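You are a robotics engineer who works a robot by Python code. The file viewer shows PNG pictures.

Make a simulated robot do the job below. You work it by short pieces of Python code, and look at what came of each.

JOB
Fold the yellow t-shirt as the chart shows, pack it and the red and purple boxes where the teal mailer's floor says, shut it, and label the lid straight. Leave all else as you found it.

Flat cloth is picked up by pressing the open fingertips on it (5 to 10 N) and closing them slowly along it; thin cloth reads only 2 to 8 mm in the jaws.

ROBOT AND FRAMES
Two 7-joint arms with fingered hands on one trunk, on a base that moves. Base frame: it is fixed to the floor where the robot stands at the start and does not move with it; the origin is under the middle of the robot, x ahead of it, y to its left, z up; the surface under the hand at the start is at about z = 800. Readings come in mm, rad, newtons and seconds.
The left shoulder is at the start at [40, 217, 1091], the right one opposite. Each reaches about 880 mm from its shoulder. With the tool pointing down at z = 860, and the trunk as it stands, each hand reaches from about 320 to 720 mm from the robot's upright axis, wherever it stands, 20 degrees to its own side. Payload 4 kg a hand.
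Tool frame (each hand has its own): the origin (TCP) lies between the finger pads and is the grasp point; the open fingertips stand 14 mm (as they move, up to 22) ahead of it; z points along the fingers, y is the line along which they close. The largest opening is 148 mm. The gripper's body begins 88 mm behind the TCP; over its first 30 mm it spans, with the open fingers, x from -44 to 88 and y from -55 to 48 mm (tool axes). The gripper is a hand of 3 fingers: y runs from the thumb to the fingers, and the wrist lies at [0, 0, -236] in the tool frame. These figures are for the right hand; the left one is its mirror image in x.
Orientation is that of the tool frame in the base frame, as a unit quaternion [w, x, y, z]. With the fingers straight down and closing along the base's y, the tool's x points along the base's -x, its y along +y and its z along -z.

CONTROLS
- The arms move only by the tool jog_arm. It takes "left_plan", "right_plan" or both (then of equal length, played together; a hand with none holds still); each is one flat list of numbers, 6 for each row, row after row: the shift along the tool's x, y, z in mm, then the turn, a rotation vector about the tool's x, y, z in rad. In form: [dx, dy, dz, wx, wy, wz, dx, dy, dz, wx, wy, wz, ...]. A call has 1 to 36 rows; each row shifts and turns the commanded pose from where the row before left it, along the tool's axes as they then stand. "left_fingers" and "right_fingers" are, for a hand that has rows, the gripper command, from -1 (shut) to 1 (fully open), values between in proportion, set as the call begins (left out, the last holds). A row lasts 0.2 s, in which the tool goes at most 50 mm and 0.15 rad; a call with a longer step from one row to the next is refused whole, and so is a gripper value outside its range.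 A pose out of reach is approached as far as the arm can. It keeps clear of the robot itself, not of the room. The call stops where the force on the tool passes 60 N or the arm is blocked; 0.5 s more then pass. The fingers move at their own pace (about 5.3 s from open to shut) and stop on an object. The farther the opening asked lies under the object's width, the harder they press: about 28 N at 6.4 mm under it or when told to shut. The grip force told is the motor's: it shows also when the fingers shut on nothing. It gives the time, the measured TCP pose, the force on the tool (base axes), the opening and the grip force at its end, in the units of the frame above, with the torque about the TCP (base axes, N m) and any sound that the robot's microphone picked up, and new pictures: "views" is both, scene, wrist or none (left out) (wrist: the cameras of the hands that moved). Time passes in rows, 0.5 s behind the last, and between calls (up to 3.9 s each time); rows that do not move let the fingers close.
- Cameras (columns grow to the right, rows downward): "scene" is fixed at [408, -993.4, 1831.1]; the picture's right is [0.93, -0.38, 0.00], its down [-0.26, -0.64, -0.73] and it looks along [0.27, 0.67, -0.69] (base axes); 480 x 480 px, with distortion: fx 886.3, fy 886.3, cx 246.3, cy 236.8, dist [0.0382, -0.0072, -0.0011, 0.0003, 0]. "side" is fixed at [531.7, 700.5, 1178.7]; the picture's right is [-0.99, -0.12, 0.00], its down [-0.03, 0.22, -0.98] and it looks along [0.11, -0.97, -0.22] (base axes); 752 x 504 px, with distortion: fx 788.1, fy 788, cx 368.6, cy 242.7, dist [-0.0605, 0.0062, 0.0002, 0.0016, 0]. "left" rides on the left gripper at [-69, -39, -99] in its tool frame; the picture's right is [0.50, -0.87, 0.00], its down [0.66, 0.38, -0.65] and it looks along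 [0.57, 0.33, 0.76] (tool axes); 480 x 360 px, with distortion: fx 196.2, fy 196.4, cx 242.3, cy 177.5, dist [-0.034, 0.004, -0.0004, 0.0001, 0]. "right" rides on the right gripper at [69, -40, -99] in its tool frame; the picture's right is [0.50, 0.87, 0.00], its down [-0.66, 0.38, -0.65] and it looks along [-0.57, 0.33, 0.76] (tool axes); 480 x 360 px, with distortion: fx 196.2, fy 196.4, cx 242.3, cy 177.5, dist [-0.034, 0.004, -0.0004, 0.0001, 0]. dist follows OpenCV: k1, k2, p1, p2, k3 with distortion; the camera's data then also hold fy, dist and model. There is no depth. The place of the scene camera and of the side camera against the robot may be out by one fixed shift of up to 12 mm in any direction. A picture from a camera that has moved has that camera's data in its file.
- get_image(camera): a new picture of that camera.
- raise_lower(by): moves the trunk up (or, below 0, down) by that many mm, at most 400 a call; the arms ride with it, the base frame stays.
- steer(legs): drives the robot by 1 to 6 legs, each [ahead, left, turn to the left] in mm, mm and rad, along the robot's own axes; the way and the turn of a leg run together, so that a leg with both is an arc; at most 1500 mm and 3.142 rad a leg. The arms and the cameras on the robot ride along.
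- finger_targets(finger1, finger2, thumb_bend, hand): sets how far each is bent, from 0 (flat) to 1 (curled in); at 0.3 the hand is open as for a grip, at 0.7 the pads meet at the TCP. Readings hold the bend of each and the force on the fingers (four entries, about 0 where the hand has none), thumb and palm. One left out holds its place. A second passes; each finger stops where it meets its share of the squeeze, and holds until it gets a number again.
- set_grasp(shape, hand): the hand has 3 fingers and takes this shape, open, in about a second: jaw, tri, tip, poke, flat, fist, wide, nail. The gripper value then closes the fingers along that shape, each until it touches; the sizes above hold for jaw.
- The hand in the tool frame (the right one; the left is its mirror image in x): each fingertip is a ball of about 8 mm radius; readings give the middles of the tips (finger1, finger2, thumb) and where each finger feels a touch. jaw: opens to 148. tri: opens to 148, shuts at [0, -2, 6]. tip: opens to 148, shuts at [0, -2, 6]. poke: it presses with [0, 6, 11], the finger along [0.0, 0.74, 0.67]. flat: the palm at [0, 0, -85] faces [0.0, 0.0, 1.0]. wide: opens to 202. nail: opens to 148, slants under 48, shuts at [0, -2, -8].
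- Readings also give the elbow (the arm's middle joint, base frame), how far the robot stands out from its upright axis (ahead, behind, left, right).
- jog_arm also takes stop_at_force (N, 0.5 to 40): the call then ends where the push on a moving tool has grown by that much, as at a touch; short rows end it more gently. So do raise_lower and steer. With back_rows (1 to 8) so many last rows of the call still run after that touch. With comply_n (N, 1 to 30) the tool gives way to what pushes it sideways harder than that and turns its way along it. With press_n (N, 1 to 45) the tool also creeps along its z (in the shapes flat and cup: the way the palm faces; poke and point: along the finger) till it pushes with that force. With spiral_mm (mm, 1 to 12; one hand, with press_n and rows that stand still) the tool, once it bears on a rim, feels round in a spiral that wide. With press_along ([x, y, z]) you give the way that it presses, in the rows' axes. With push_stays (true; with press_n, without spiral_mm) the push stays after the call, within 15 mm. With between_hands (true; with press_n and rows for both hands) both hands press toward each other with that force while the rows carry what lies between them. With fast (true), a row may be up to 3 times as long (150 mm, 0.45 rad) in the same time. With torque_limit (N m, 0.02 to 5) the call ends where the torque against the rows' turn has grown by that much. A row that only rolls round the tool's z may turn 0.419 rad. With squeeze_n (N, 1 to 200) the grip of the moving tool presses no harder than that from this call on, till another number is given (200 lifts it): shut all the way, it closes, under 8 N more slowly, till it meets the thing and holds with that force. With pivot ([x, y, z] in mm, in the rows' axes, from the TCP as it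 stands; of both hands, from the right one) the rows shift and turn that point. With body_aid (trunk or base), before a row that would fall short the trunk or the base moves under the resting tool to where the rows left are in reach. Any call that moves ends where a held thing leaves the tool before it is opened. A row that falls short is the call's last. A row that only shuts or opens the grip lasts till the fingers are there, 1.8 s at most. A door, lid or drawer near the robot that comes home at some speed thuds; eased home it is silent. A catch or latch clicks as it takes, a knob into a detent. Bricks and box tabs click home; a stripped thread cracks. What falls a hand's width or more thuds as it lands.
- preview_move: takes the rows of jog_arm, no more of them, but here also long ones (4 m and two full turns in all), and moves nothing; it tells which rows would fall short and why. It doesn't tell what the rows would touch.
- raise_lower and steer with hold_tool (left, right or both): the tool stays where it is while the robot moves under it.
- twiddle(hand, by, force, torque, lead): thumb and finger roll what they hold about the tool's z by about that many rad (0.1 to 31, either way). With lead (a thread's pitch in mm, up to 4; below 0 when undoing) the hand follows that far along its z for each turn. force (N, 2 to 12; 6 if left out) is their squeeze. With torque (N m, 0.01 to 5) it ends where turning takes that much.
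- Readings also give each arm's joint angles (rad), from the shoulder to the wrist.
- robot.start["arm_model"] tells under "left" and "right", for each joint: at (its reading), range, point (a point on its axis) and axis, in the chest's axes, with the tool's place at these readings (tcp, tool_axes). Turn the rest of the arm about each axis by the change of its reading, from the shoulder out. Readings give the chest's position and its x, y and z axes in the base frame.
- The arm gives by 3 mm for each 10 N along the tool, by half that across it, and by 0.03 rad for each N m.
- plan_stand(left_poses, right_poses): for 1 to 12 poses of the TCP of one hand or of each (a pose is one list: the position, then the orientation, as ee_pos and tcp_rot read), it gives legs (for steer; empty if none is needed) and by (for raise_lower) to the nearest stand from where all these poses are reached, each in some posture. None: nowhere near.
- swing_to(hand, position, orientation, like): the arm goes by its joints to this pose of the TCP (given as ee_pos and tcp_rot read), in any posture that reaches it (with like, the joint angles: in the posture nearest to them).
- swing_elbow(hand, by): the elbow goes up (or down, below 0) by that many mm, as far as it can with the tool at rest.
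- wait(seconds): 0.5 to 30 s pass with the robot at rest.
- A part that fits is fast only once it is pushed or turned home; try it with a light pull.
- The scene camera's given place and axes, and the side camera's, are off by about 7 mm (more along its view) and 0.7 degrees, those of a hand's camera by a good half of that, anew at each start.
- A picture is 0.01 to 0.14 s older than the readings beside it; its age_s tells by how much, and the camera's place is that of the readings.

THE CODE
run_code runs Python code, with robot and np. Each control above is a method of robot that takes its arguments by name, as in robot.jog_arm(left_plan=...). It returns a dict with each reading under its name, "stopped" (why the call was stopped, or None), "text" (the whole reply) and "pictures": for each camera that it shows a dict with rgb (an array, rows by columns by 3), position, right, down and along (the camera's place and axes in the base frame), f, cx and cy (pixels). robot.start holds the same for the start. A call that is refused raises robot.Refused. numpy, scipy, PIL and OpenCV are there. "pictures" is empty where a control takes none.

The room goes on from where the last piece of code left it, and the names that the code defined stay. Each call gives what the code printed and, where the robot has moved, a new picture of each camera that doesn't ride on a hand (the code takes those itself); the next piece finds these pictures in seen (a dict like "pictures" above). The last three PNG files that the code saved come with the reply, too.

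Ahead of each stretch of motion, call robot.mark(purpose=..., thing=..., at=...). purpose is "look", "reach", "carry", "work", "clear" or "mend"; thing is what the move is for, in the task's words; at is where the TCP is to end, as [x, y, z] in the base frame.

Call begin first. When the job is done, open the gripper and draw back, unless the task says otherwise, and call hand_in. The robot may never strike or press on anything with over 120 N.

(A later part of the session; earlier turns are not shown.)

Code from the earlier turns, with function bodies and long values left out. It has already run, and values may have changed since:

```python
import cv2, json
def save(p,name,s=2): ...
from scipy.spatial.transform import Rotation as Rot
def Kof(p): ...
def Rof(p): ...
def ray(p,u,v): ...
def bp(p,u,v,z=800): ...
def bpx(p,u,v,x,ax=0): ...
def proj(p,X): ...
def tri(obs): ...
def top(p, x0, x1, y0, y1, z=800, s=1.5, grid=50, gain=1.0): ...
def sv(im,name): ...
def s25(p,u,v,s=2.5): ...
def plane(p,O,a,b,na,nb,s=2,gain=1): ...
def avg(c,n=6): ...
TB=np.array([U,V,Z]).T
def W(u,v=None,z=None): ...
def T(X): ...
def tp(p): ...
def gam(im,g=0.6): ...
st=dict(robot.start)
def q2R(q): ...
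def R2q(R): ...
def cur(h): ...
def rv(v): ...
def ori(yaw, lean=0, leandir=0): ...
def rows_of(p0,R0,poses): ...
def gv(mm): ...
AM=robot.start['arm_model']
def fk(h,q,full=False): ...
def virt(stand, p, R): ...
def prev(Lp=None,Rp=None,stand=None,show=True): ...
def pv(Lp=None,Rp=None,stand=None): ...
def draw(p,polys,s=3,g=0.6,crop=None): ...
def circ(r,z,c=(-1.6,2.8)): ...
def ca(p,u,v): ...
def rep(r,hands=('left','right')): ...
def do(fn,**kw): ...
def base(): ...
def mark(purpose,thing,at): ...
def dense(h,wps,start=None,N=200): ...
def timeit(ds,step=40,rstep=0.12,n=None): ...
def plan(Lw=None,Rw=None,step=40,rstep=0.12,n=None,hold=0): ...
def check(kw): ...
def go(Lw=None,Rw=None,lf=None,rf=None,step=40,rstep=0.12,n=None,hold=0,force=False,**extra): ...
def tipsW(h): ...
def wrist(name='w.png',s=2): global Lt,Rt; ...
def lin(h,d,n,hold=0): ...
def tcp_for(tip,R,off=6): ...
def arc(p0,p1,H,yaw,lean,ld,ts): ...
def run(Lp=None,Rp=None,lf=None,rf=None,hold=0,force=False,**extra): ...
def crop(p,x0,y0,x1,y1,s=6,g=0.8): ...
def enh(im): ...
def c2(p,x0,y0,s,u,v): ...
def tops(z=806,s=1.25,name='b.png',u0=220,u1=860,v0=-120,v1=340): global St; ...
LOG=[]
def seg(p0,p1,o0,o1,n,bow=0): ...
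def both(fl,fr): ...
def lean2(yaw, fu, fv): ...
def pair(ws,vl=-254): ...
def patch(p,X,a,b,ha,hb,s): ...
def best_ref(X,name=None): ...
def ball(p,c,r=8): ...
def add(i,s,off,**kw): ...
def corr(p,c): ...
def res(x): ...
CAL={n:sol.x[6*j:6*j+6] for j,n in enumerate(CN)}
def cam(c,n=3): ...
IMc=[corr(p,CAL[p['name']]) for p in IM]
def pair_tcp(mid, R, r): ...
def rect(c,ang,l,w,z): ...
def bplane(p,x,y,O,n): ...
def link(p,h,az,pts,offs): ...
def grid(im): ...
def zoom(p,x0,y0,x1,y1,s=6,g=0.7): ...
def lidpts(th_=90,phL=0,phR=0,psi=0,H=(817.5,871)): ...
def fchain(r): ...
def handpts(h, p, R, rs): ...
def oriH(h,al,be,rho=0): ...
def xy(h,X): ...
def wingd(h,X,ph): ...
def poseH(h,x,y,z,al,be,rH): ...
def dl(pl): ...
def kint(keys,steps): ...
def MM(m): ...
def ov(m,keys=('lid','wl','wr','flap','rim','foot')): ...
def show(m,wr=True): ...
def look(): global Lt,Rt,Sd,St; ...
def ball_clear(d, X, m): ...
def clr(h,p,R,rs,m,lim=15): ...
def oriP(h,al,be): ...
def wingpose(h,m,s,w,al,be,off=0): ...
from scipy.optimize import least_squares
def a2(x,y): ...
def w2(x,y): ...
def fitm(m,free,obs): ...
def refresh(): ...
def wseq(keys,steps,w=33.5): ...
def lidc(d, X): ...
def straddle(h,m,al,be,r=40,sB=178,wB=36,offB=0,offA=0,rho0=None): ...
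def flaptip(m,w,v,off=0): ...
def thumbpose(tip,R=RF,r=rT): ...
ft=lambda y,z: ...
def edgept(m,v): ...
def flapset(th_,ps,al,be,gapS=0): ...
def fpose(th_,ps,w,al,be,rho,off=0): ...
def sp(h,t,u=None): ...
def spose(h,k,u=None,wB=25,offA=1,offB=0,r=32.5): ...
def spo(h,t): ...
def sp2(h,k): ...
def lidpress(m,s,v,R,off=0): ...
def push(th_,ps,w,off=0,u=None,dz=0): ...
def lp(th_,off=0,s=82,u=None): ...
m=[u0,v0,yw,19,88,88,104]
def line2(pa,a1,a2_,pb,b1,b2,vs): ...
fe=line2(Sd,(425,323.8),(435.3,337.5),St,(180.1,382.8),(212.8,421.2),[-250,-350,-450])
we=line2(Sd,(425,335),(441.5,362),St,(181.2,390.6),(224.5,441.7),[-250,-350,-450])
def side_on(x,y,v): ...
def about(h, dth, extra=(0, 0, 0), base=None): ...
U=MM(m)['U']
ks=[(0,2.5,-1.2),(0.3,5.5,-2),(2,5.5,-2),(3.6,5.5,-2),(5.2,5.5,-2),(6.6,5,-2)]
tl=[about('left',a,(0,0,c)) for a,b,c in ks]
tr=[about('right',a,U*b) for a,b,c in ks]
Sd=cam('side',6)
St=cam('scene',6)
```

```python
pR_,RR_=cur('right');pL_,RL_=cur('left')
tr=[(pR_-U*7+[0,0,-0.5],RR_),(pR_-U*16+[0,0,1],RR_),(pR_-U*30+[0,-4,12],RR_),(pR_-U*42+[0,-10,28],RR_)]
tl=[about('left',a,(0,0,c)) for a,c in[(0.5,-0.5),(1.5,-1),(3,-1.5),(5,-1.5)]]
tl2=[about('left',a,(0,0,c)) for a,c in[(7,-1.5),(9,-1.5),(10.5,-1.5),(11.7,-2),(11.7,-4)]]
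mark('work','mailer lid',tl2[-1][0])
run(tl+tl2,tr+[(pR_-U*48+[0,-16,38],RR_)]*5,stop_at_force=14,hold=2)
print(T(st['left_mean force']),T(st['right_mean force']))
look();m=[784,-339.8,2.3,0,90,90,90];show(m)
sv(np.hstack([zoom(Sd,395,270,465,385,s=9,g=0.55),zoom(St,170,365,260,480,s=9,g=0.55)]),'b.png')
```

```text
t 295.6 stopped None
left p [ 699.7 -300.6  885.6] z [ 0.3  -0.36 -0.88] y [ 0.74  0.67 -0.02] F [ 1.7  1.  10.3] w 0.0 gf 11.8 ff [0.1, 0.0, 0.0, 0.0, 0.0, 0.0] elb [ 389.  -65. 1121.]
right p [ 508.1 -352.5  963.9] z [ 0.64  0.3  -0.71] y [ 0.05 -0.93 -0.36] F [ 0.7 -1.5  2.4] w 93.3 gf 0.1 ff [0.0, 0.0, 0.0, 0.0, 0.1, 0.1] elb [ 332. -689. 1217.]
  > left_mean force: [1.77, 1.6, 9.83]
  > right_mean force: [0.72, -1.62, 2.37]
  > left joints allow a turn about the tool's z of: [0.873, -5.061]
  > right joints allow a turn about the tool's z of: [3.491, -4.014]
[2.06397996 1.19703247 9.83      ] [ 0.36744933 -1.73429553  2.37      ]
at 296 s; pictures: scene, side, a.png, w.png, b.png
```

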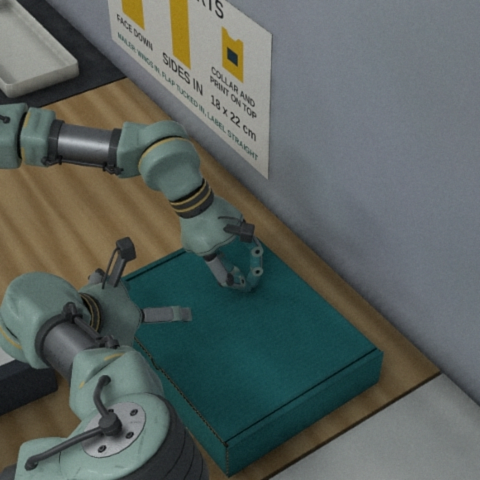

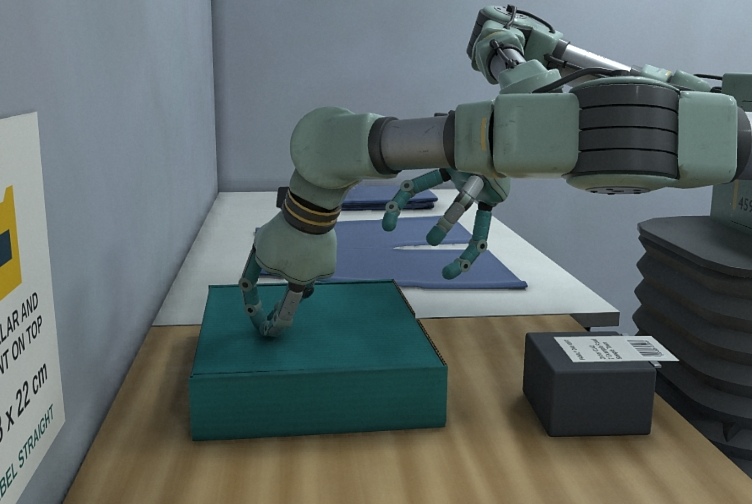

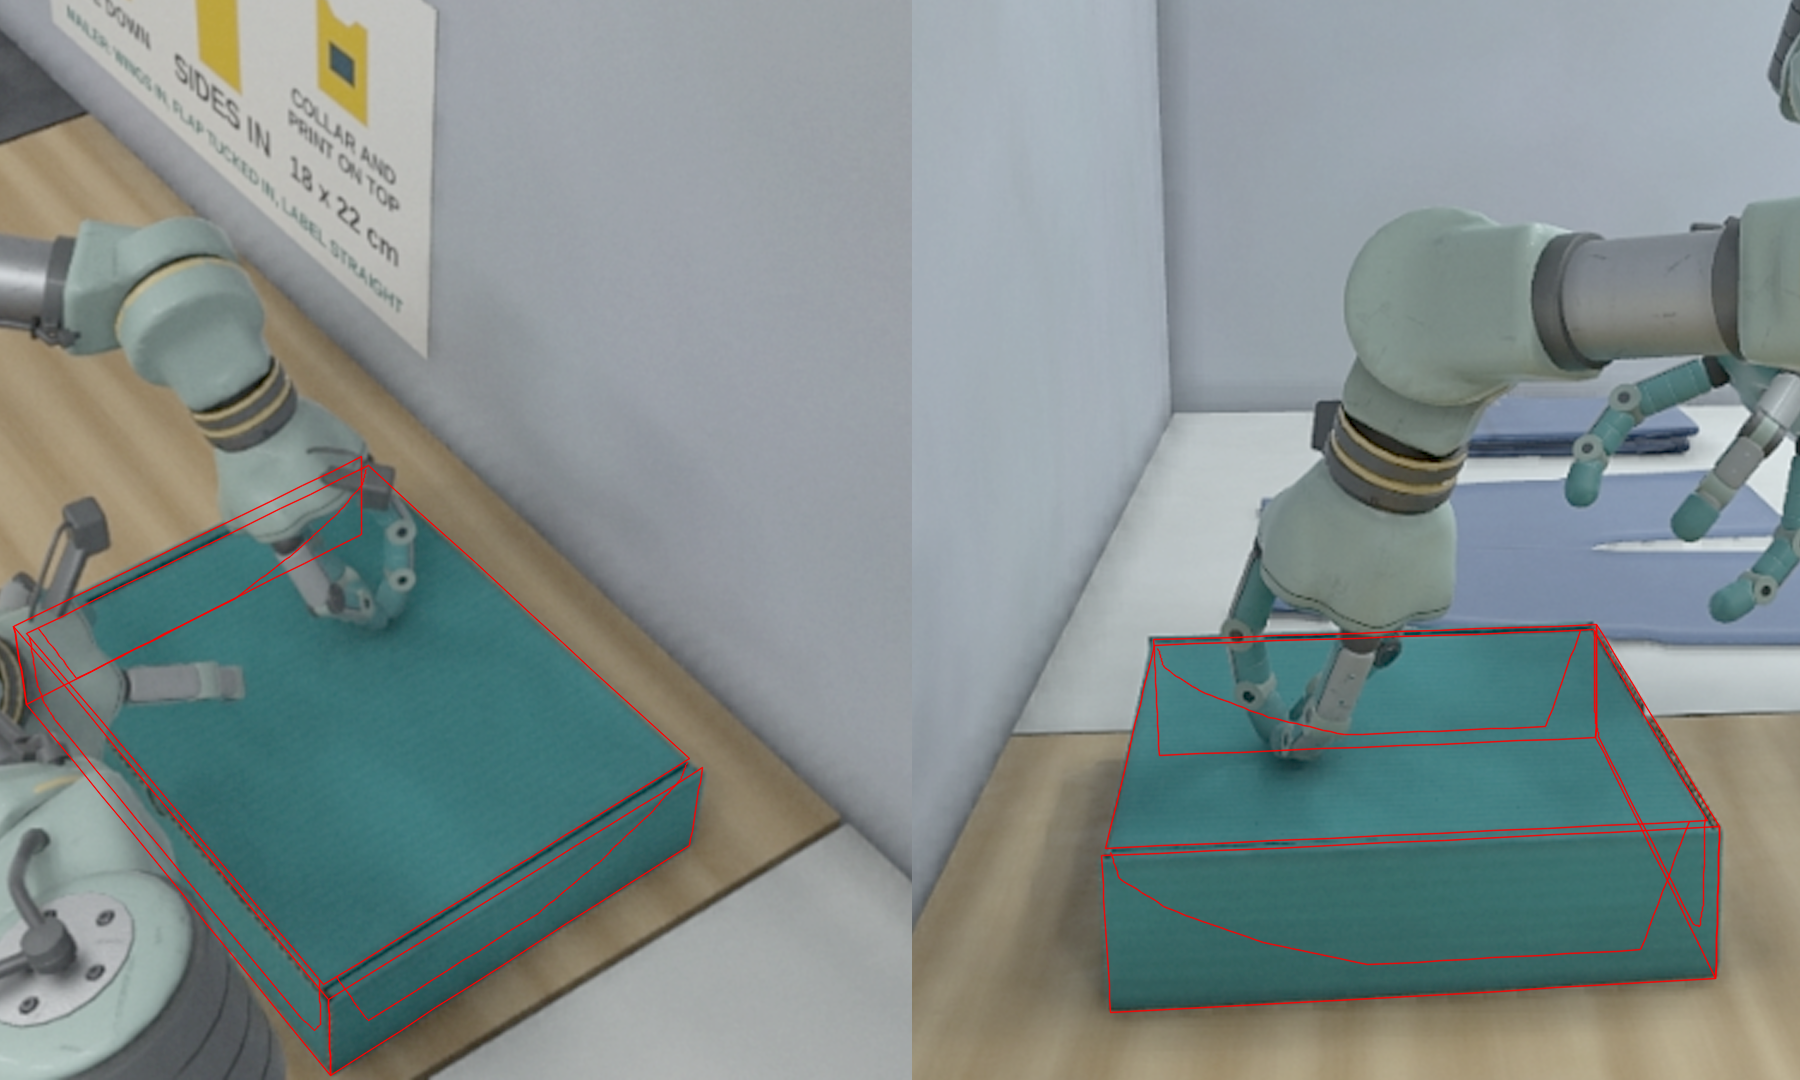

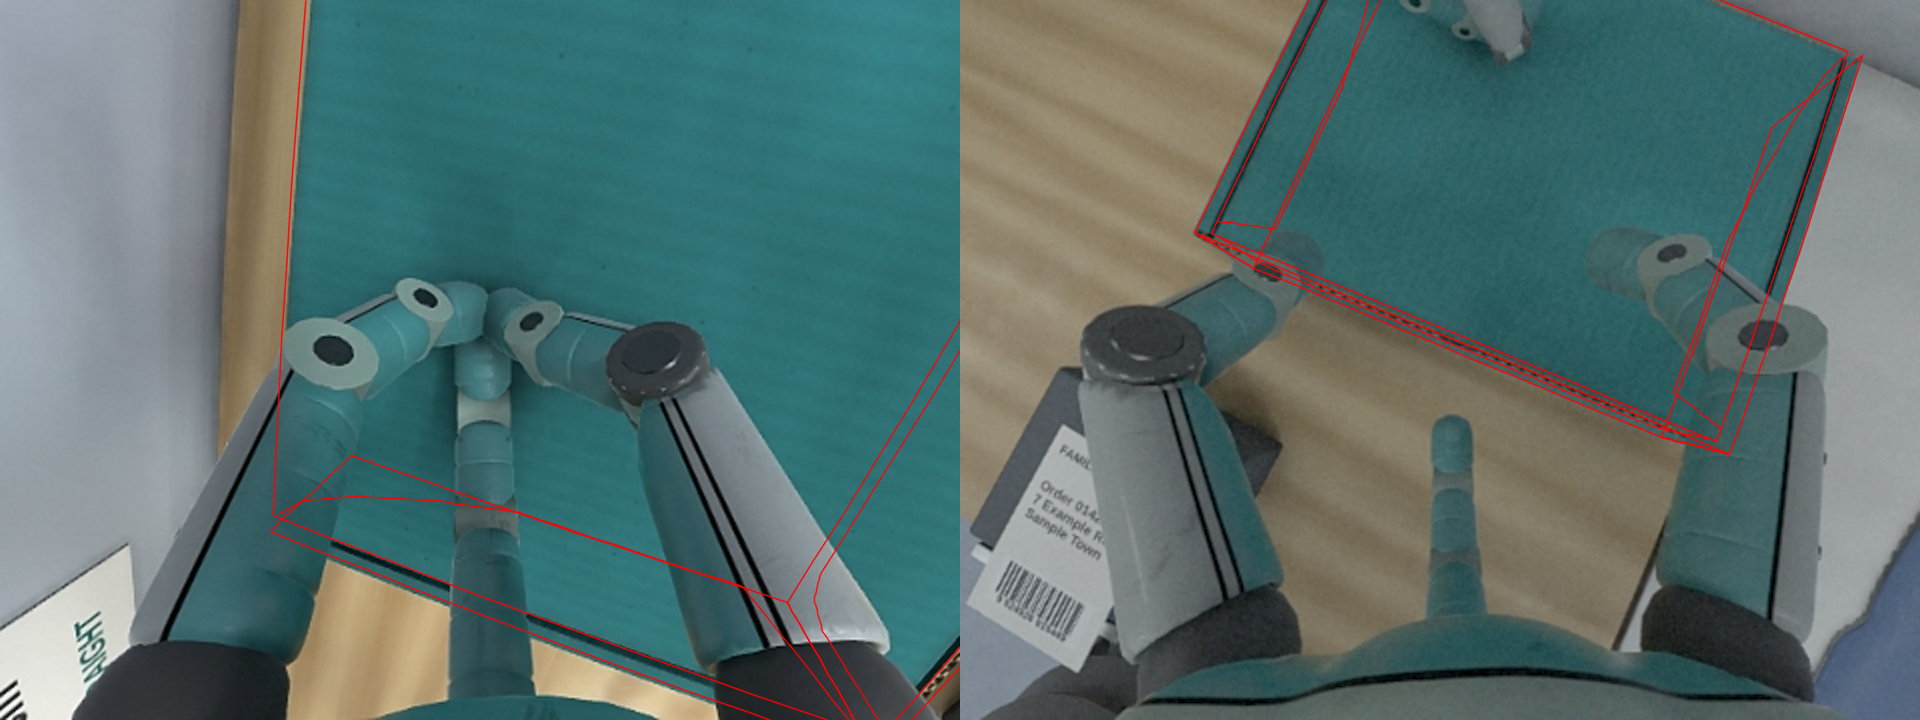

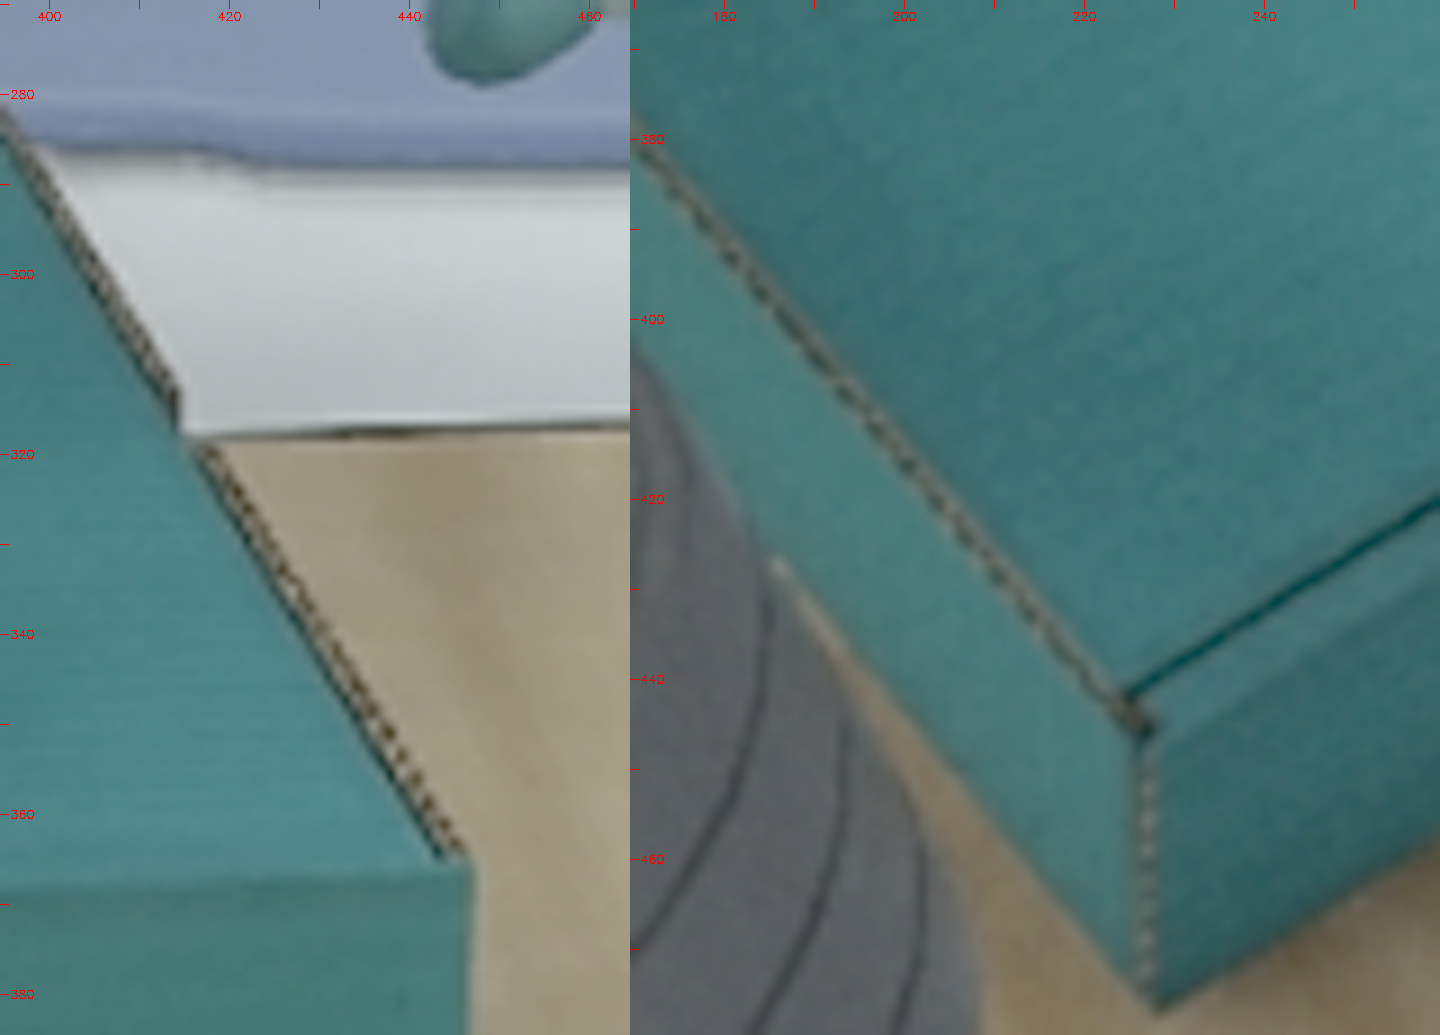

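```python
Sd=cam('side',8)
sv(zoom(Sd,510,300,752,450,s=7,g=0.6),'a.png')
sv(gam(cv2.resize(IMc[2]['rgb'],None,fx=3,fy=3,interpolation=cv2.INTER_CUBIC),0.6),'b.png')
sv(gam(cv2.resize(cam('right',6)['rgb'][160:360,0:220],None,fx=5,fy=5,interpolation=cv2.INTER_CUBIC),0.55),'c.png')
print(st['stands out'],base(),st['trunk travel left (down, up)'])
```

```text
[750.0, 280.0, 330.0, 440.0] (array([ -15.1, -319.6]), np.float64(0.0), 1089.8) [-261.0, 245.0]
at 296 s; pictures: a.png, b.png, c.png
```

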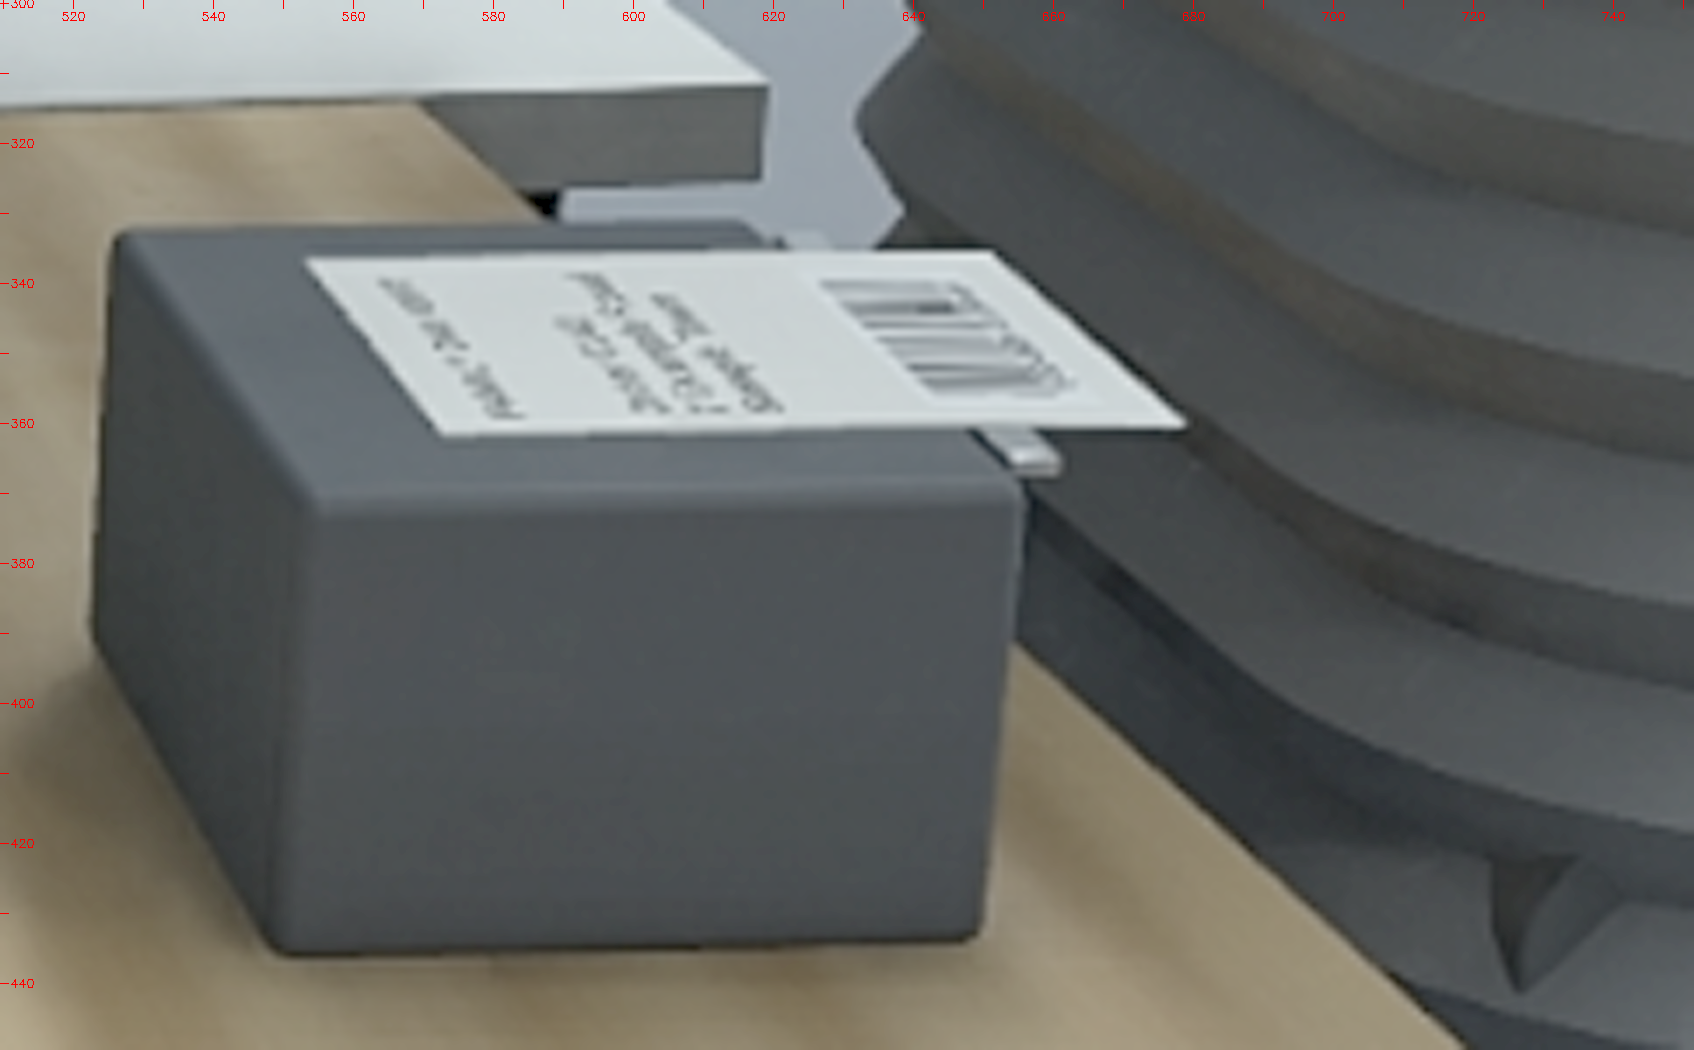

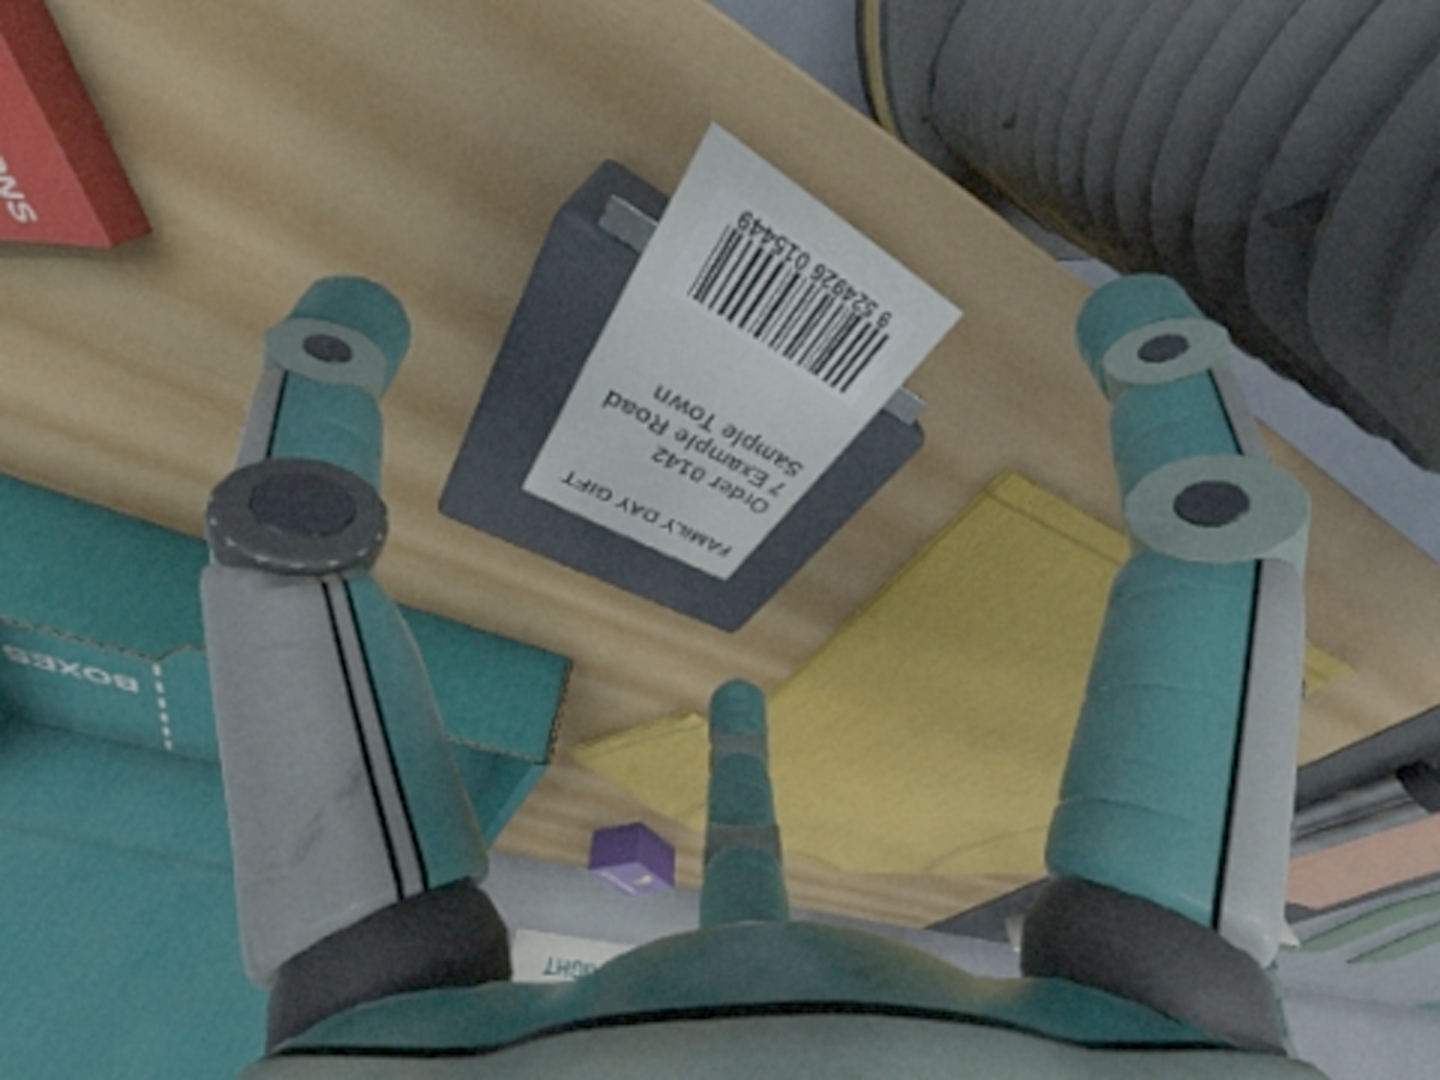

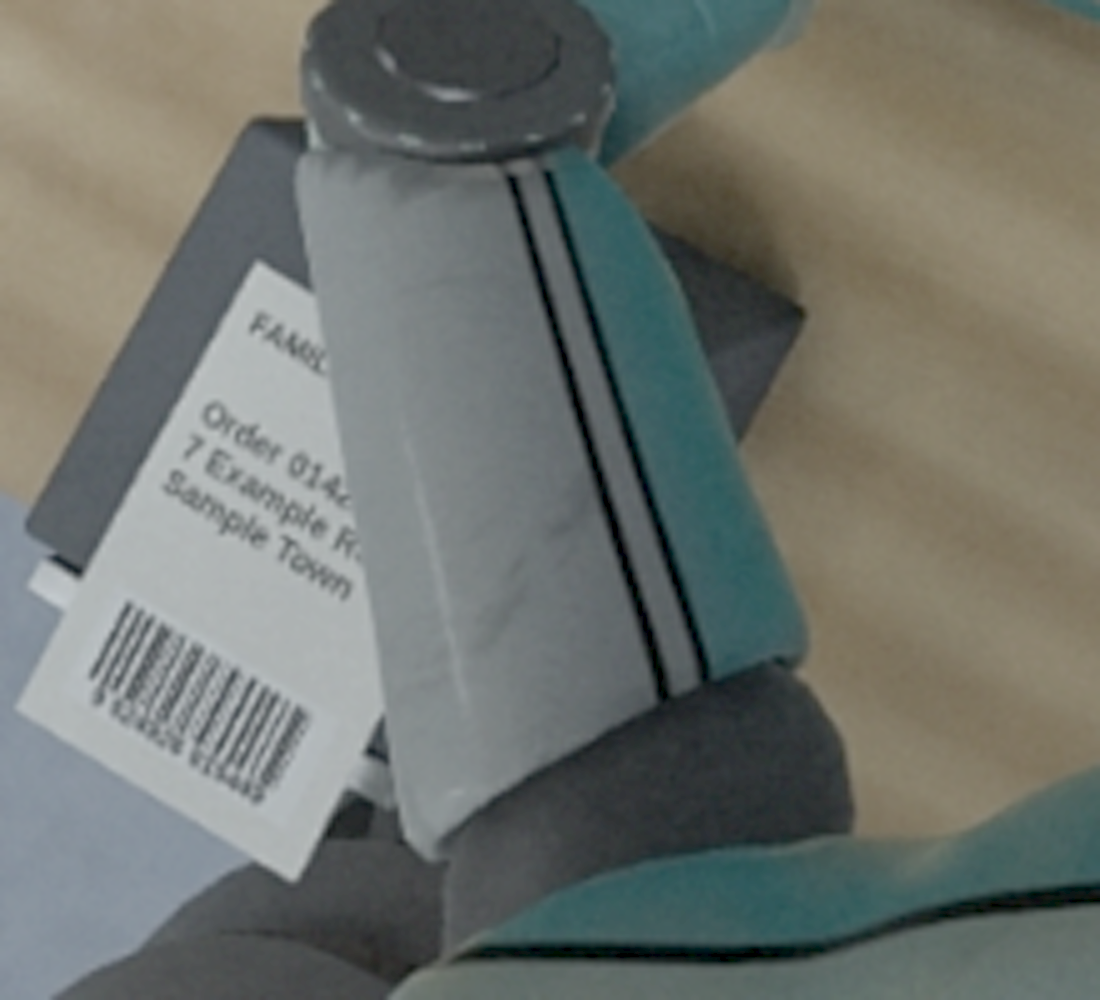

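```python
def za(x,y): return (x+.5)/7-.5+510,(y+.5)/7-.5+300
Rt=cam('right',6)
def zc(x,y): return (x+.5)/5-.5,(y+.5)/5-.5+160
I2=IMc[2]
def zb(x,y): return (x+.5)/3-.5,(y+.5)/3-.5
LC={}
for nm,a,b,c in[('FL',(442,436),(727,580),(258,260)),('FR',(304,258),(523,487),None),('NL',(1186,426),(963,315),(16,709)),('NR',(994,254),(713,122),(295,883))]:
    o=[(Sd,*za(*a)),(I2,*zb(*b))]+([(Rt,*zc(*c))] if c else [])
    X,e=tri(o);LC[nm]=X;print(nm,X.round(1),np.round(e,1))
print('bar',tri([(Sd,*za(1060,458)),(I2,*zb(926,405)),(Rt,*zc(28,588))]))
print('body NL',tri([(Sd,*za(1020,487)),(I2,*zb(923,438)),(Rt,*zc(25,533))]))
print('body FL',tri([(Sd,*za(313,505)),(I2,*zb(732,631))]))
# column outline from the side camera
for x,y in[(858,122),(905,207),(875,245)]:
    print([bpx(Sd,*za(x,y),v,1).round() for v in(-440,-400)])
```

```text
FL [ 382.  -166.5  875.9] [0.  0.8 0.8]
FR [ 378.3 -242.7  876.6] [0.5 0.5]
NL [ 268.  -161.   875.4] [0.4 1.1 1. ]
NR [ 264.  -237.3  875.4] [0.3 1.  1. ]
bar (array([ 292.71589224, -151.12834039,  875.17879183]), [0.4305386545810401, 0.8060823309001467, 0.6818941274063944])
body NL (array([ 302.11305858, -143.57210641,  873.96925863]), [0.3380762303126863, 0.6370608327274555, 0.5893788738832182])
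body FL (array([ 408.11731131, -148.34412735,  873.60532445]), [0.510873139570462, 0.5108731395704241])
[array([ 197., -440.,  830.]), array([ 215., -400.,  844.])]
[array([ 185., -440.,  812.]), array([ 204., -400.,  826.])]
[array([ 191., -440.,  804.]), array([ 209., -400.,  818.])]
at 296 s; pictures: none, as the robot has not moved
```

```python
tg=np.array([[-450,-320,0.],[-550,-320,0],[-450,-550,0],[-450,-100,0],[-500,-320,600]])
c=[]
for i,p in enumerate(LOG):
    if p['name'] in('left','right'):
        q=tg-np.array(p['position']);dz=q@np.array(p['along']);uv=proj(p,tg)
        ok=(dz/np.linalg.norm(q,axis=1)>0.5)&(uv[:,0]>0)&(uv[:,0]<480)&(uv[:,1]>0)&(uv[:,1]<360)
        if ok.sum()>=3:c.append((i,p['name'],int(ok.sum())))
print(len(LOG),c)
ims=[]
circ=np.array([[-315+280*np.cos(a),-319+280*np.sin(a),0] for a in np.linspace(0,6.29,40)])
for i,n,k in c[::max(1,len(c)//6)][:6]:
    ims.append(draw(LOG[i],[(circ,(255,0,0))],s=1.3,g=0.7))
while len(ims)<6: ims.append(ims[0]*0)
sv(np.vstack([np.hstack(ims[:3]),np.hstack(ims[3:])]),'a.png')
```

```text
195 [(0, 'left', 5), (3, 'left', 5), (6, 'left', 5), (9, 'left', 5), (12, 'left', 5), (15, 'left', 5), (16, 'right', 5), (17, 'left', 5), (18, 'right', 5), (20, 'left', 5), (21, 'right', 5), (23, 'left', 5), (24, 'right', 5), (26, 'left', 5), (27, 'right', 5), (29, 'left', 5), (30, 'right', 4), (32, 'left', 5), (33, 'right', 5), (35, 'left', 5), (36, 'right', 5), (38, 'left', 5), (39, 'right', 5), (40, 'left', 5), (41, 'right', 5), (42, 'left', 5), (43, 'right', 5), (44, 'left', 5), (45, 'right', 5), (48, 'left', 5), (49, 'right', 5), (53, 'left', 5), (54, 'right', 5), (55, 'left', 4), (56, 'right', 4), (59, 'left', 3), (60, 'right', 3), (64, 'left', 4), (65, 'right', 4), (69, 'left', 4), (70, 'right', 4), (73, 'left',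 4), (74, 'right', 4), (79, 'right', 5), (82, 'right', 5), (84, 'right', 5), (86, 'right', 5), (89, 'right', 5), (91, 'right', 5), (136, 'left', 4), (137, 'right', 4), (160, 'left', 3), (161, 'right', 3), (164, 'left', 4), (165, 'right', 4), (168, 'left', 3), (169, 'right', 3), (173, 'right', 3)]
at 296 s; pictures: a.png
```

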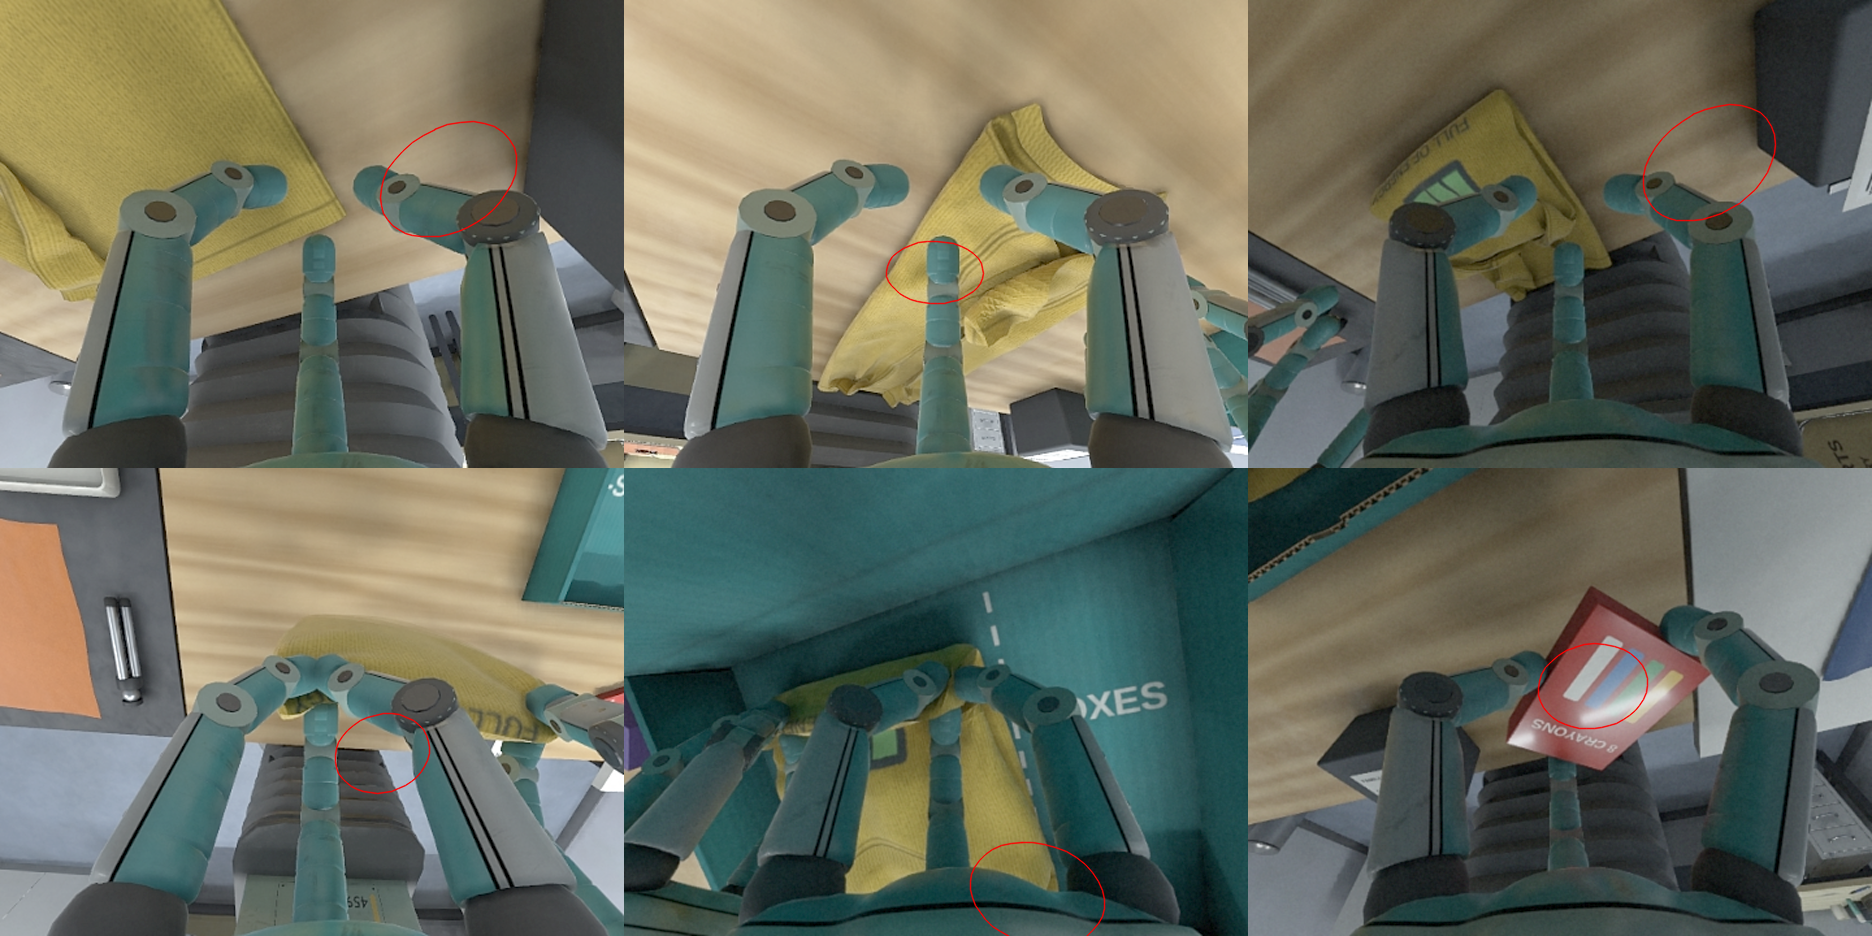

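```python
ims=[]
for i in [49,53,54,82,89,91,136,160]:
    p=corr(LOG[i],CAL[LOG[i]['name']])
    im=top(p,-3000,300,-1800,1200,z=0,s=0.15,grid=500,gain=1.3)
    cv2.circle(im,(int((1200+319)*.15),int((300+315)*.15)),42,(255,0,0),1);cv2.putText(im,str(i),(400,480),0,.6,(255,255,0),1)
    ims.append(im)
sv(np.vstack([np.hstack(ims[:4]),np.hstack(ims[4:])]),'a.png')
```

```text
at 296 s; pictures: a.png
```

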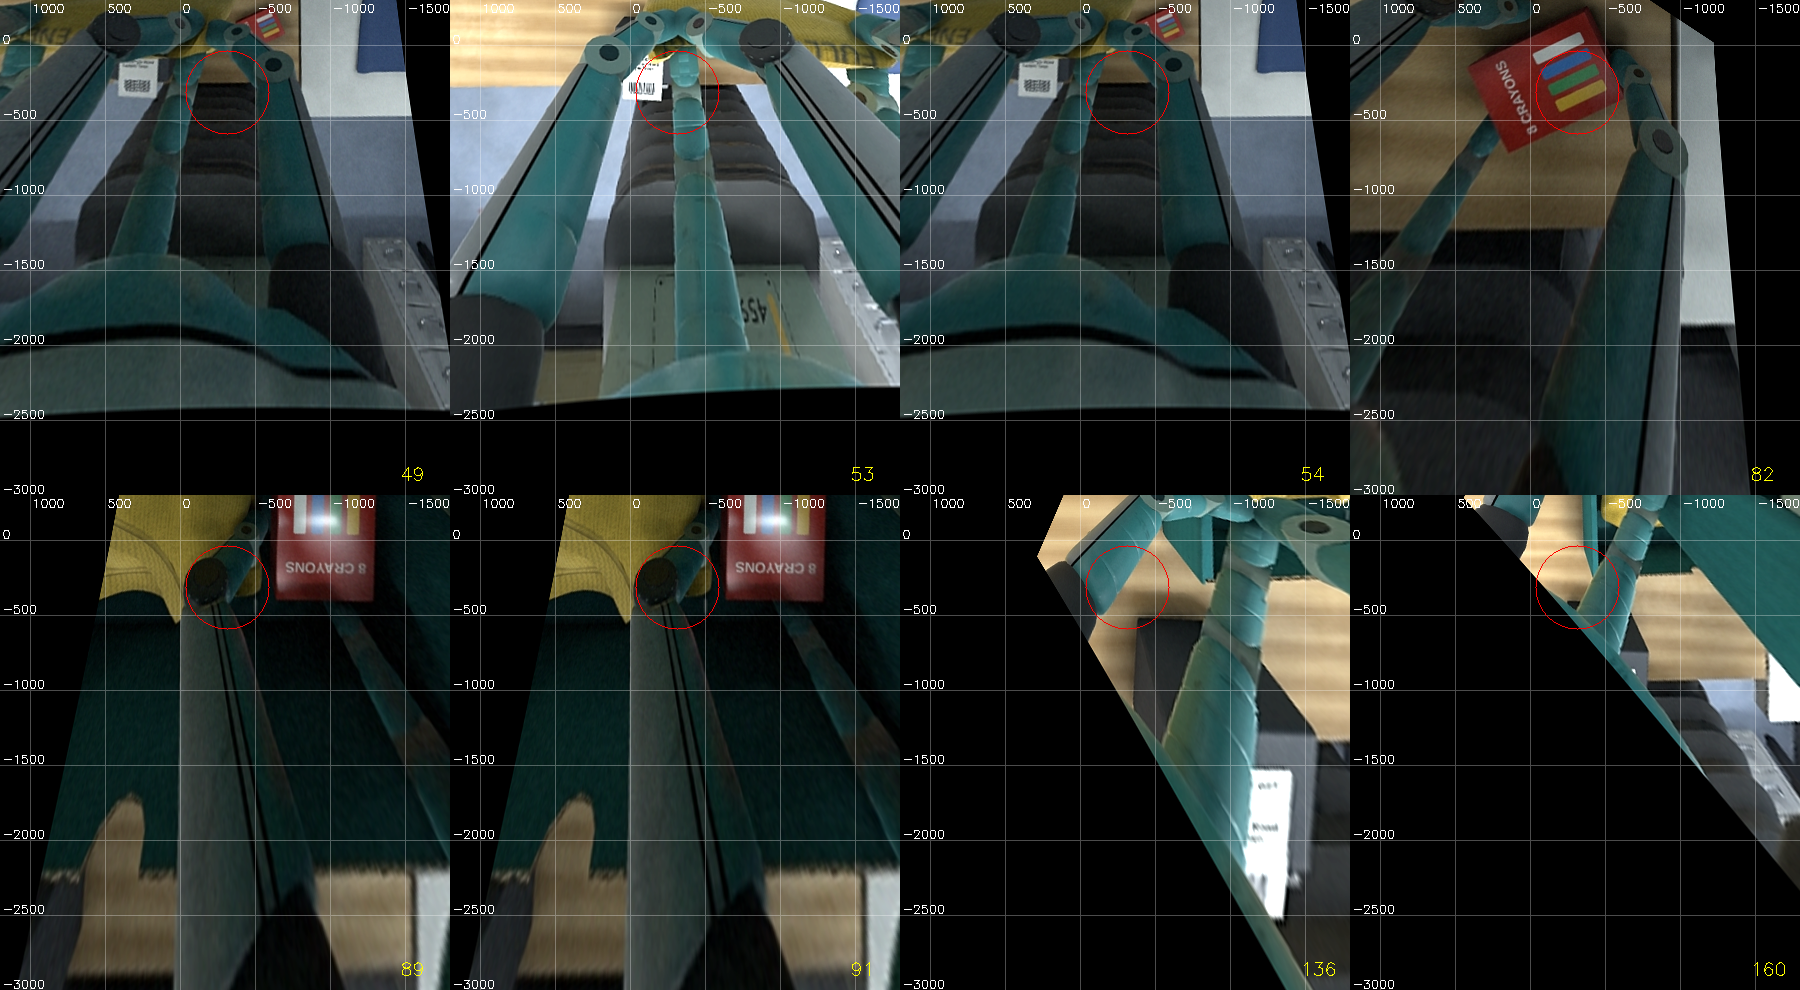

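```python
def chest(du=0):
    A=np.array(st['chest axes']).T  # columns = chest axes in base
    return T(st['chest position'])+[du,0,0],TB.T@A
def fkT(h,q,du=0):
    c,A=chest(du);P_,R_,pts,ax=fk(h,q,True);return c+A@P_,A@R_,c+pts@A.T
print(fkT('left',st['left_joint angles'])[0].round(1),cur('left')[0].round(1))
def ik(h,p,R,q0,du=0,wq=0.02,elz=None):
    rg=np.array(AM[h]['range']);q0=np.clip(q0,rg[:,0]+.02,rg[:,1]-.02)
    def f(q):
        P_,R_,pts=fkT(h,q,du);r=np.r_[(P_-p)/100,Rot.from_matrix(R_@R.T).as_rotvec()*3,wq*(q-q0)]
        return r if elz is None else np.r_[r,(pts[3,2]-elz)/1000]
    s=least_squares(f,q0,bounds=(rg[:,0]+.01,rg[:,1]-.01));P_,R_,pts=fkT(h,s.x,du)
    return s.x,np.linalg.norm(P_-p),Rot.from_matrix(R_@R.T).magnitude(),pts[3]
RG=ori(177.1,80,177.1);RPl=ori(182.2,60,182.2)
qn=np.array(st['left_joint angles']);print(qn)
rng=np.random.default_rng(0);sols=[]
for k in range(40):
    q0=qn.copy();q0[4:]=rng.uniform(-2.5,2.5,3);q0[3]=1.8
    q,e,er,el=ik('left',np.array([520,-198,985.]),RG,q0,wq=0.002,elz=1060)
    if e<1 and er<0.01 and not any(np.abs(q-s).max()<0.4 for s in sols): sols.append(q);print(q.round(2),el.round())
```

```text
[ 695.7 -299.8  889.6] [ 699.7 -300.6  885.6]
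[ 1.676  0.169 -1.829  0.869 -1.531  1.14  -2.089]
[ 1.49  0.61 -1.76  2.46  0.78 -2.25 -0.62] [ 340.   86. 1060.]
[ 1.49  0.61 -1.76  2.46  2.31  2.25  0.91] [ 340.   86. 1060.]
at 296 s; pictures: none, as the robot has not moved
```

```python
for back in (320,360,400):
    q=np.array([1.49,.61,-1.76,2.0,.78,-1.5,-.62]);print('back',back)
    for nm,p,R,du in[('swing',(250+back,-200,1000),RG,0),('pre',(235,-198,884),RG,-back),('grasp',(274,-199,877),RG,-back),('lift',(250,-198,940),RG,-back),('carry',(270,-260,975),ori(181,62,181),-back),('place',(598,-345,925),RPl,-15)]:
        q,e,er,el=ik('left',np.array(p,float),R,q,du=du,wq=0.003,elz=1050);print(nm,q.round(2),round(e,1),round(er,3),el.round())
```

```text
back 320
swing [ 1.45  0.62 -1.61  2.29  0.67 -1.98 -0.9 ] 0.0 0.0 [ 336.   91. 1050.]
pre [ 1.5   0.52 -2.13  2.21  0.48 -2.03 -0.44] 0.0 0.0 [  32.   62. 1050.]
grasp [ 1.49  0.51 -2.1   2.06  0.39 -1.84 -0.53] 0.0 0.0 [  34.   59. 1050.]
lift [ 1.47  0.6  -1.87  2.24  0.53 -1.94 -0.71] 0.0 0.0 [  20.   84. 1050.]
carry [ 1.44  0.39 -1.43  2.05  1.14 -2.12 -0.92] 0.0 0.0 [  52.   13. 1050.]
place [ 1.46  0.15 -1.59  1.75  1.07 -1.99 -0.87] 0.0 0.0 [ 373.  -74. 1050.]
back 360
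swing [ 1.44  0.61 -1.59  2.15  0.59 -1.79 -1.01] 0.0 0.0 [ 338.   88. 1050.]
pre [ 1.49  0.53 -2.07  2.07  0.4  -1.83 -0.57] 0.0 0.0 [  -8.   63. 1050.]
grasp [ 1.49  0.5  -2.06  1.92  0.33 -1.66 -0.62] 0.0 0.0 [  -4.   54. 1050.]
lift [ 1.47  0.59 -1.83  2.1   0.46 -1.75 -0.82] 0.0 0.0 [ -18.   82. 1050.]
carry [ 1.44  0.38 -1.42  1.89  1.04 -1.94 -1.09] 0.0 0.0 [  13.    9. 1050.]
place [ 1.46  0.15 -1.59  1.75  1.07 -1.99 -0.87] 0.0 0.0 [ 373.  -74. 1050.]
back 400
swing [ 1.44  0.59 -1.57  1.99  0.53 -1.62 -1.11] 0.0 0.0 [ 342.   80. 1050.]
pre [ 1.49  0.51 -2.03  1.93  0.34 -1.65 -0.66] 0.0 0.0 [ -46.   59. 1050.]
grasp [ 1.49  0.47 -2.04  1.76  0.28 -1.49 -0.69] 0.0 0.0 [ -40.   45. 1050.]
lift [ 1.47  0.57 -1.8   1.95  0.4  -1.58 -0.91] 0.0 0.0 [ -54.   74. 1050.]
carry [ 1.44  0.35 -1.41  1.73  0.96 -1.77 -1.23] 0.0 0.0 [ -24.   -0. 1050.]
place [ 1.46  0.15 -1.59  1.75  1.07 -1.99 -0.87] 0.0 0.0 [ 373.  -74. 1050.]
at 296 s; pictures: none, as the robot has not moved
```

```python
pL_,RL_=cur('left')
upL=(np.array([670,-255,1010.]),ori(60,36,150))
q1,e,er,el=ik('left',*upL,qn,wq=0.01)
swp=np.array([600,-200,1010.])
q2,e2,er2,el2=ik('left',swp,RG,np.array([1.45,.62,-1.6,2.2,.63,-1.9,-.95]),wq=0.003,elz=1080)
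print(q1.round(2),q2.round(2),el.round(),el2.round())
for t in np.linspace(0,1,9):
    P_,R_,pts=fkT('left',q1*(1-t)+q2*t);hp=np.vstack(handpts('left',P_,R_,(20,20,20)))
    print(round(t,2),P_.round(),R_[:,2].round(2),'lowest',(hp[:,2]-hp[:,3]).min().round(),'maxu',(hp[:,0]+hp[:,3]).max().round(),'minv',(hp[:,1]-hp[:,3]).min().round())
```

```text
[ 1.92  0.39 -1.83  1.34 -1.8   1.11 -1.4 ] [ 1.55  0.61 -1.69  2.19  0.66 -1.83 -0.91] [ 355.   14. 1203.] [ 340.   88. 1080.]
0.0 [ 670. -255. 1010.] [ 0.51 -0.29 -0.81] lowest 986.0 maxu 705.0 minv -316.0
0.12 [ 635. -337. 1018.] [ 0.43 -0.62 -0.66] lowest 990.0 maxu 675.0 minv -364.0
0.25 [ 604. -391. 1051.] [ 0.37 -0.83 -0.41] lowest 1010.0 maxu 647.0 minv -417.0
0.38 [ 590. -412. 1094.] [ 0.4  -0.91 -0.13] lowest 1039.0 maxu 632.0 minv -433.0
0.5 [ 596. -399. 1125.] [ 0.52 -0.85  0.08] lowest 1059.0 maxu 630.0 minv -420.0
0.62 [ 613. -362. 1129.] [ 0.7  -0.69  0.18] lowest 1051.0 maxu 641.0 minv -388.0
0.75 [ 627. -311. 1104.] [ 0.86 -0.49  0.13] lowest 1031.0 maxu 651.0 minv -343.0
0.88 [ 623. -255. 1058.] [ 0.96 -0.26 -0.01] lowest 1005.0 maxu 643.0 minv -301.0
1.0 [ 600. -200. 1010.] [ 0.98 -0.05 -0.17] lowest 978.0 maxu 619.0 minv -255.0
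at 296 s; pictures: none, as the robot has not moved
```

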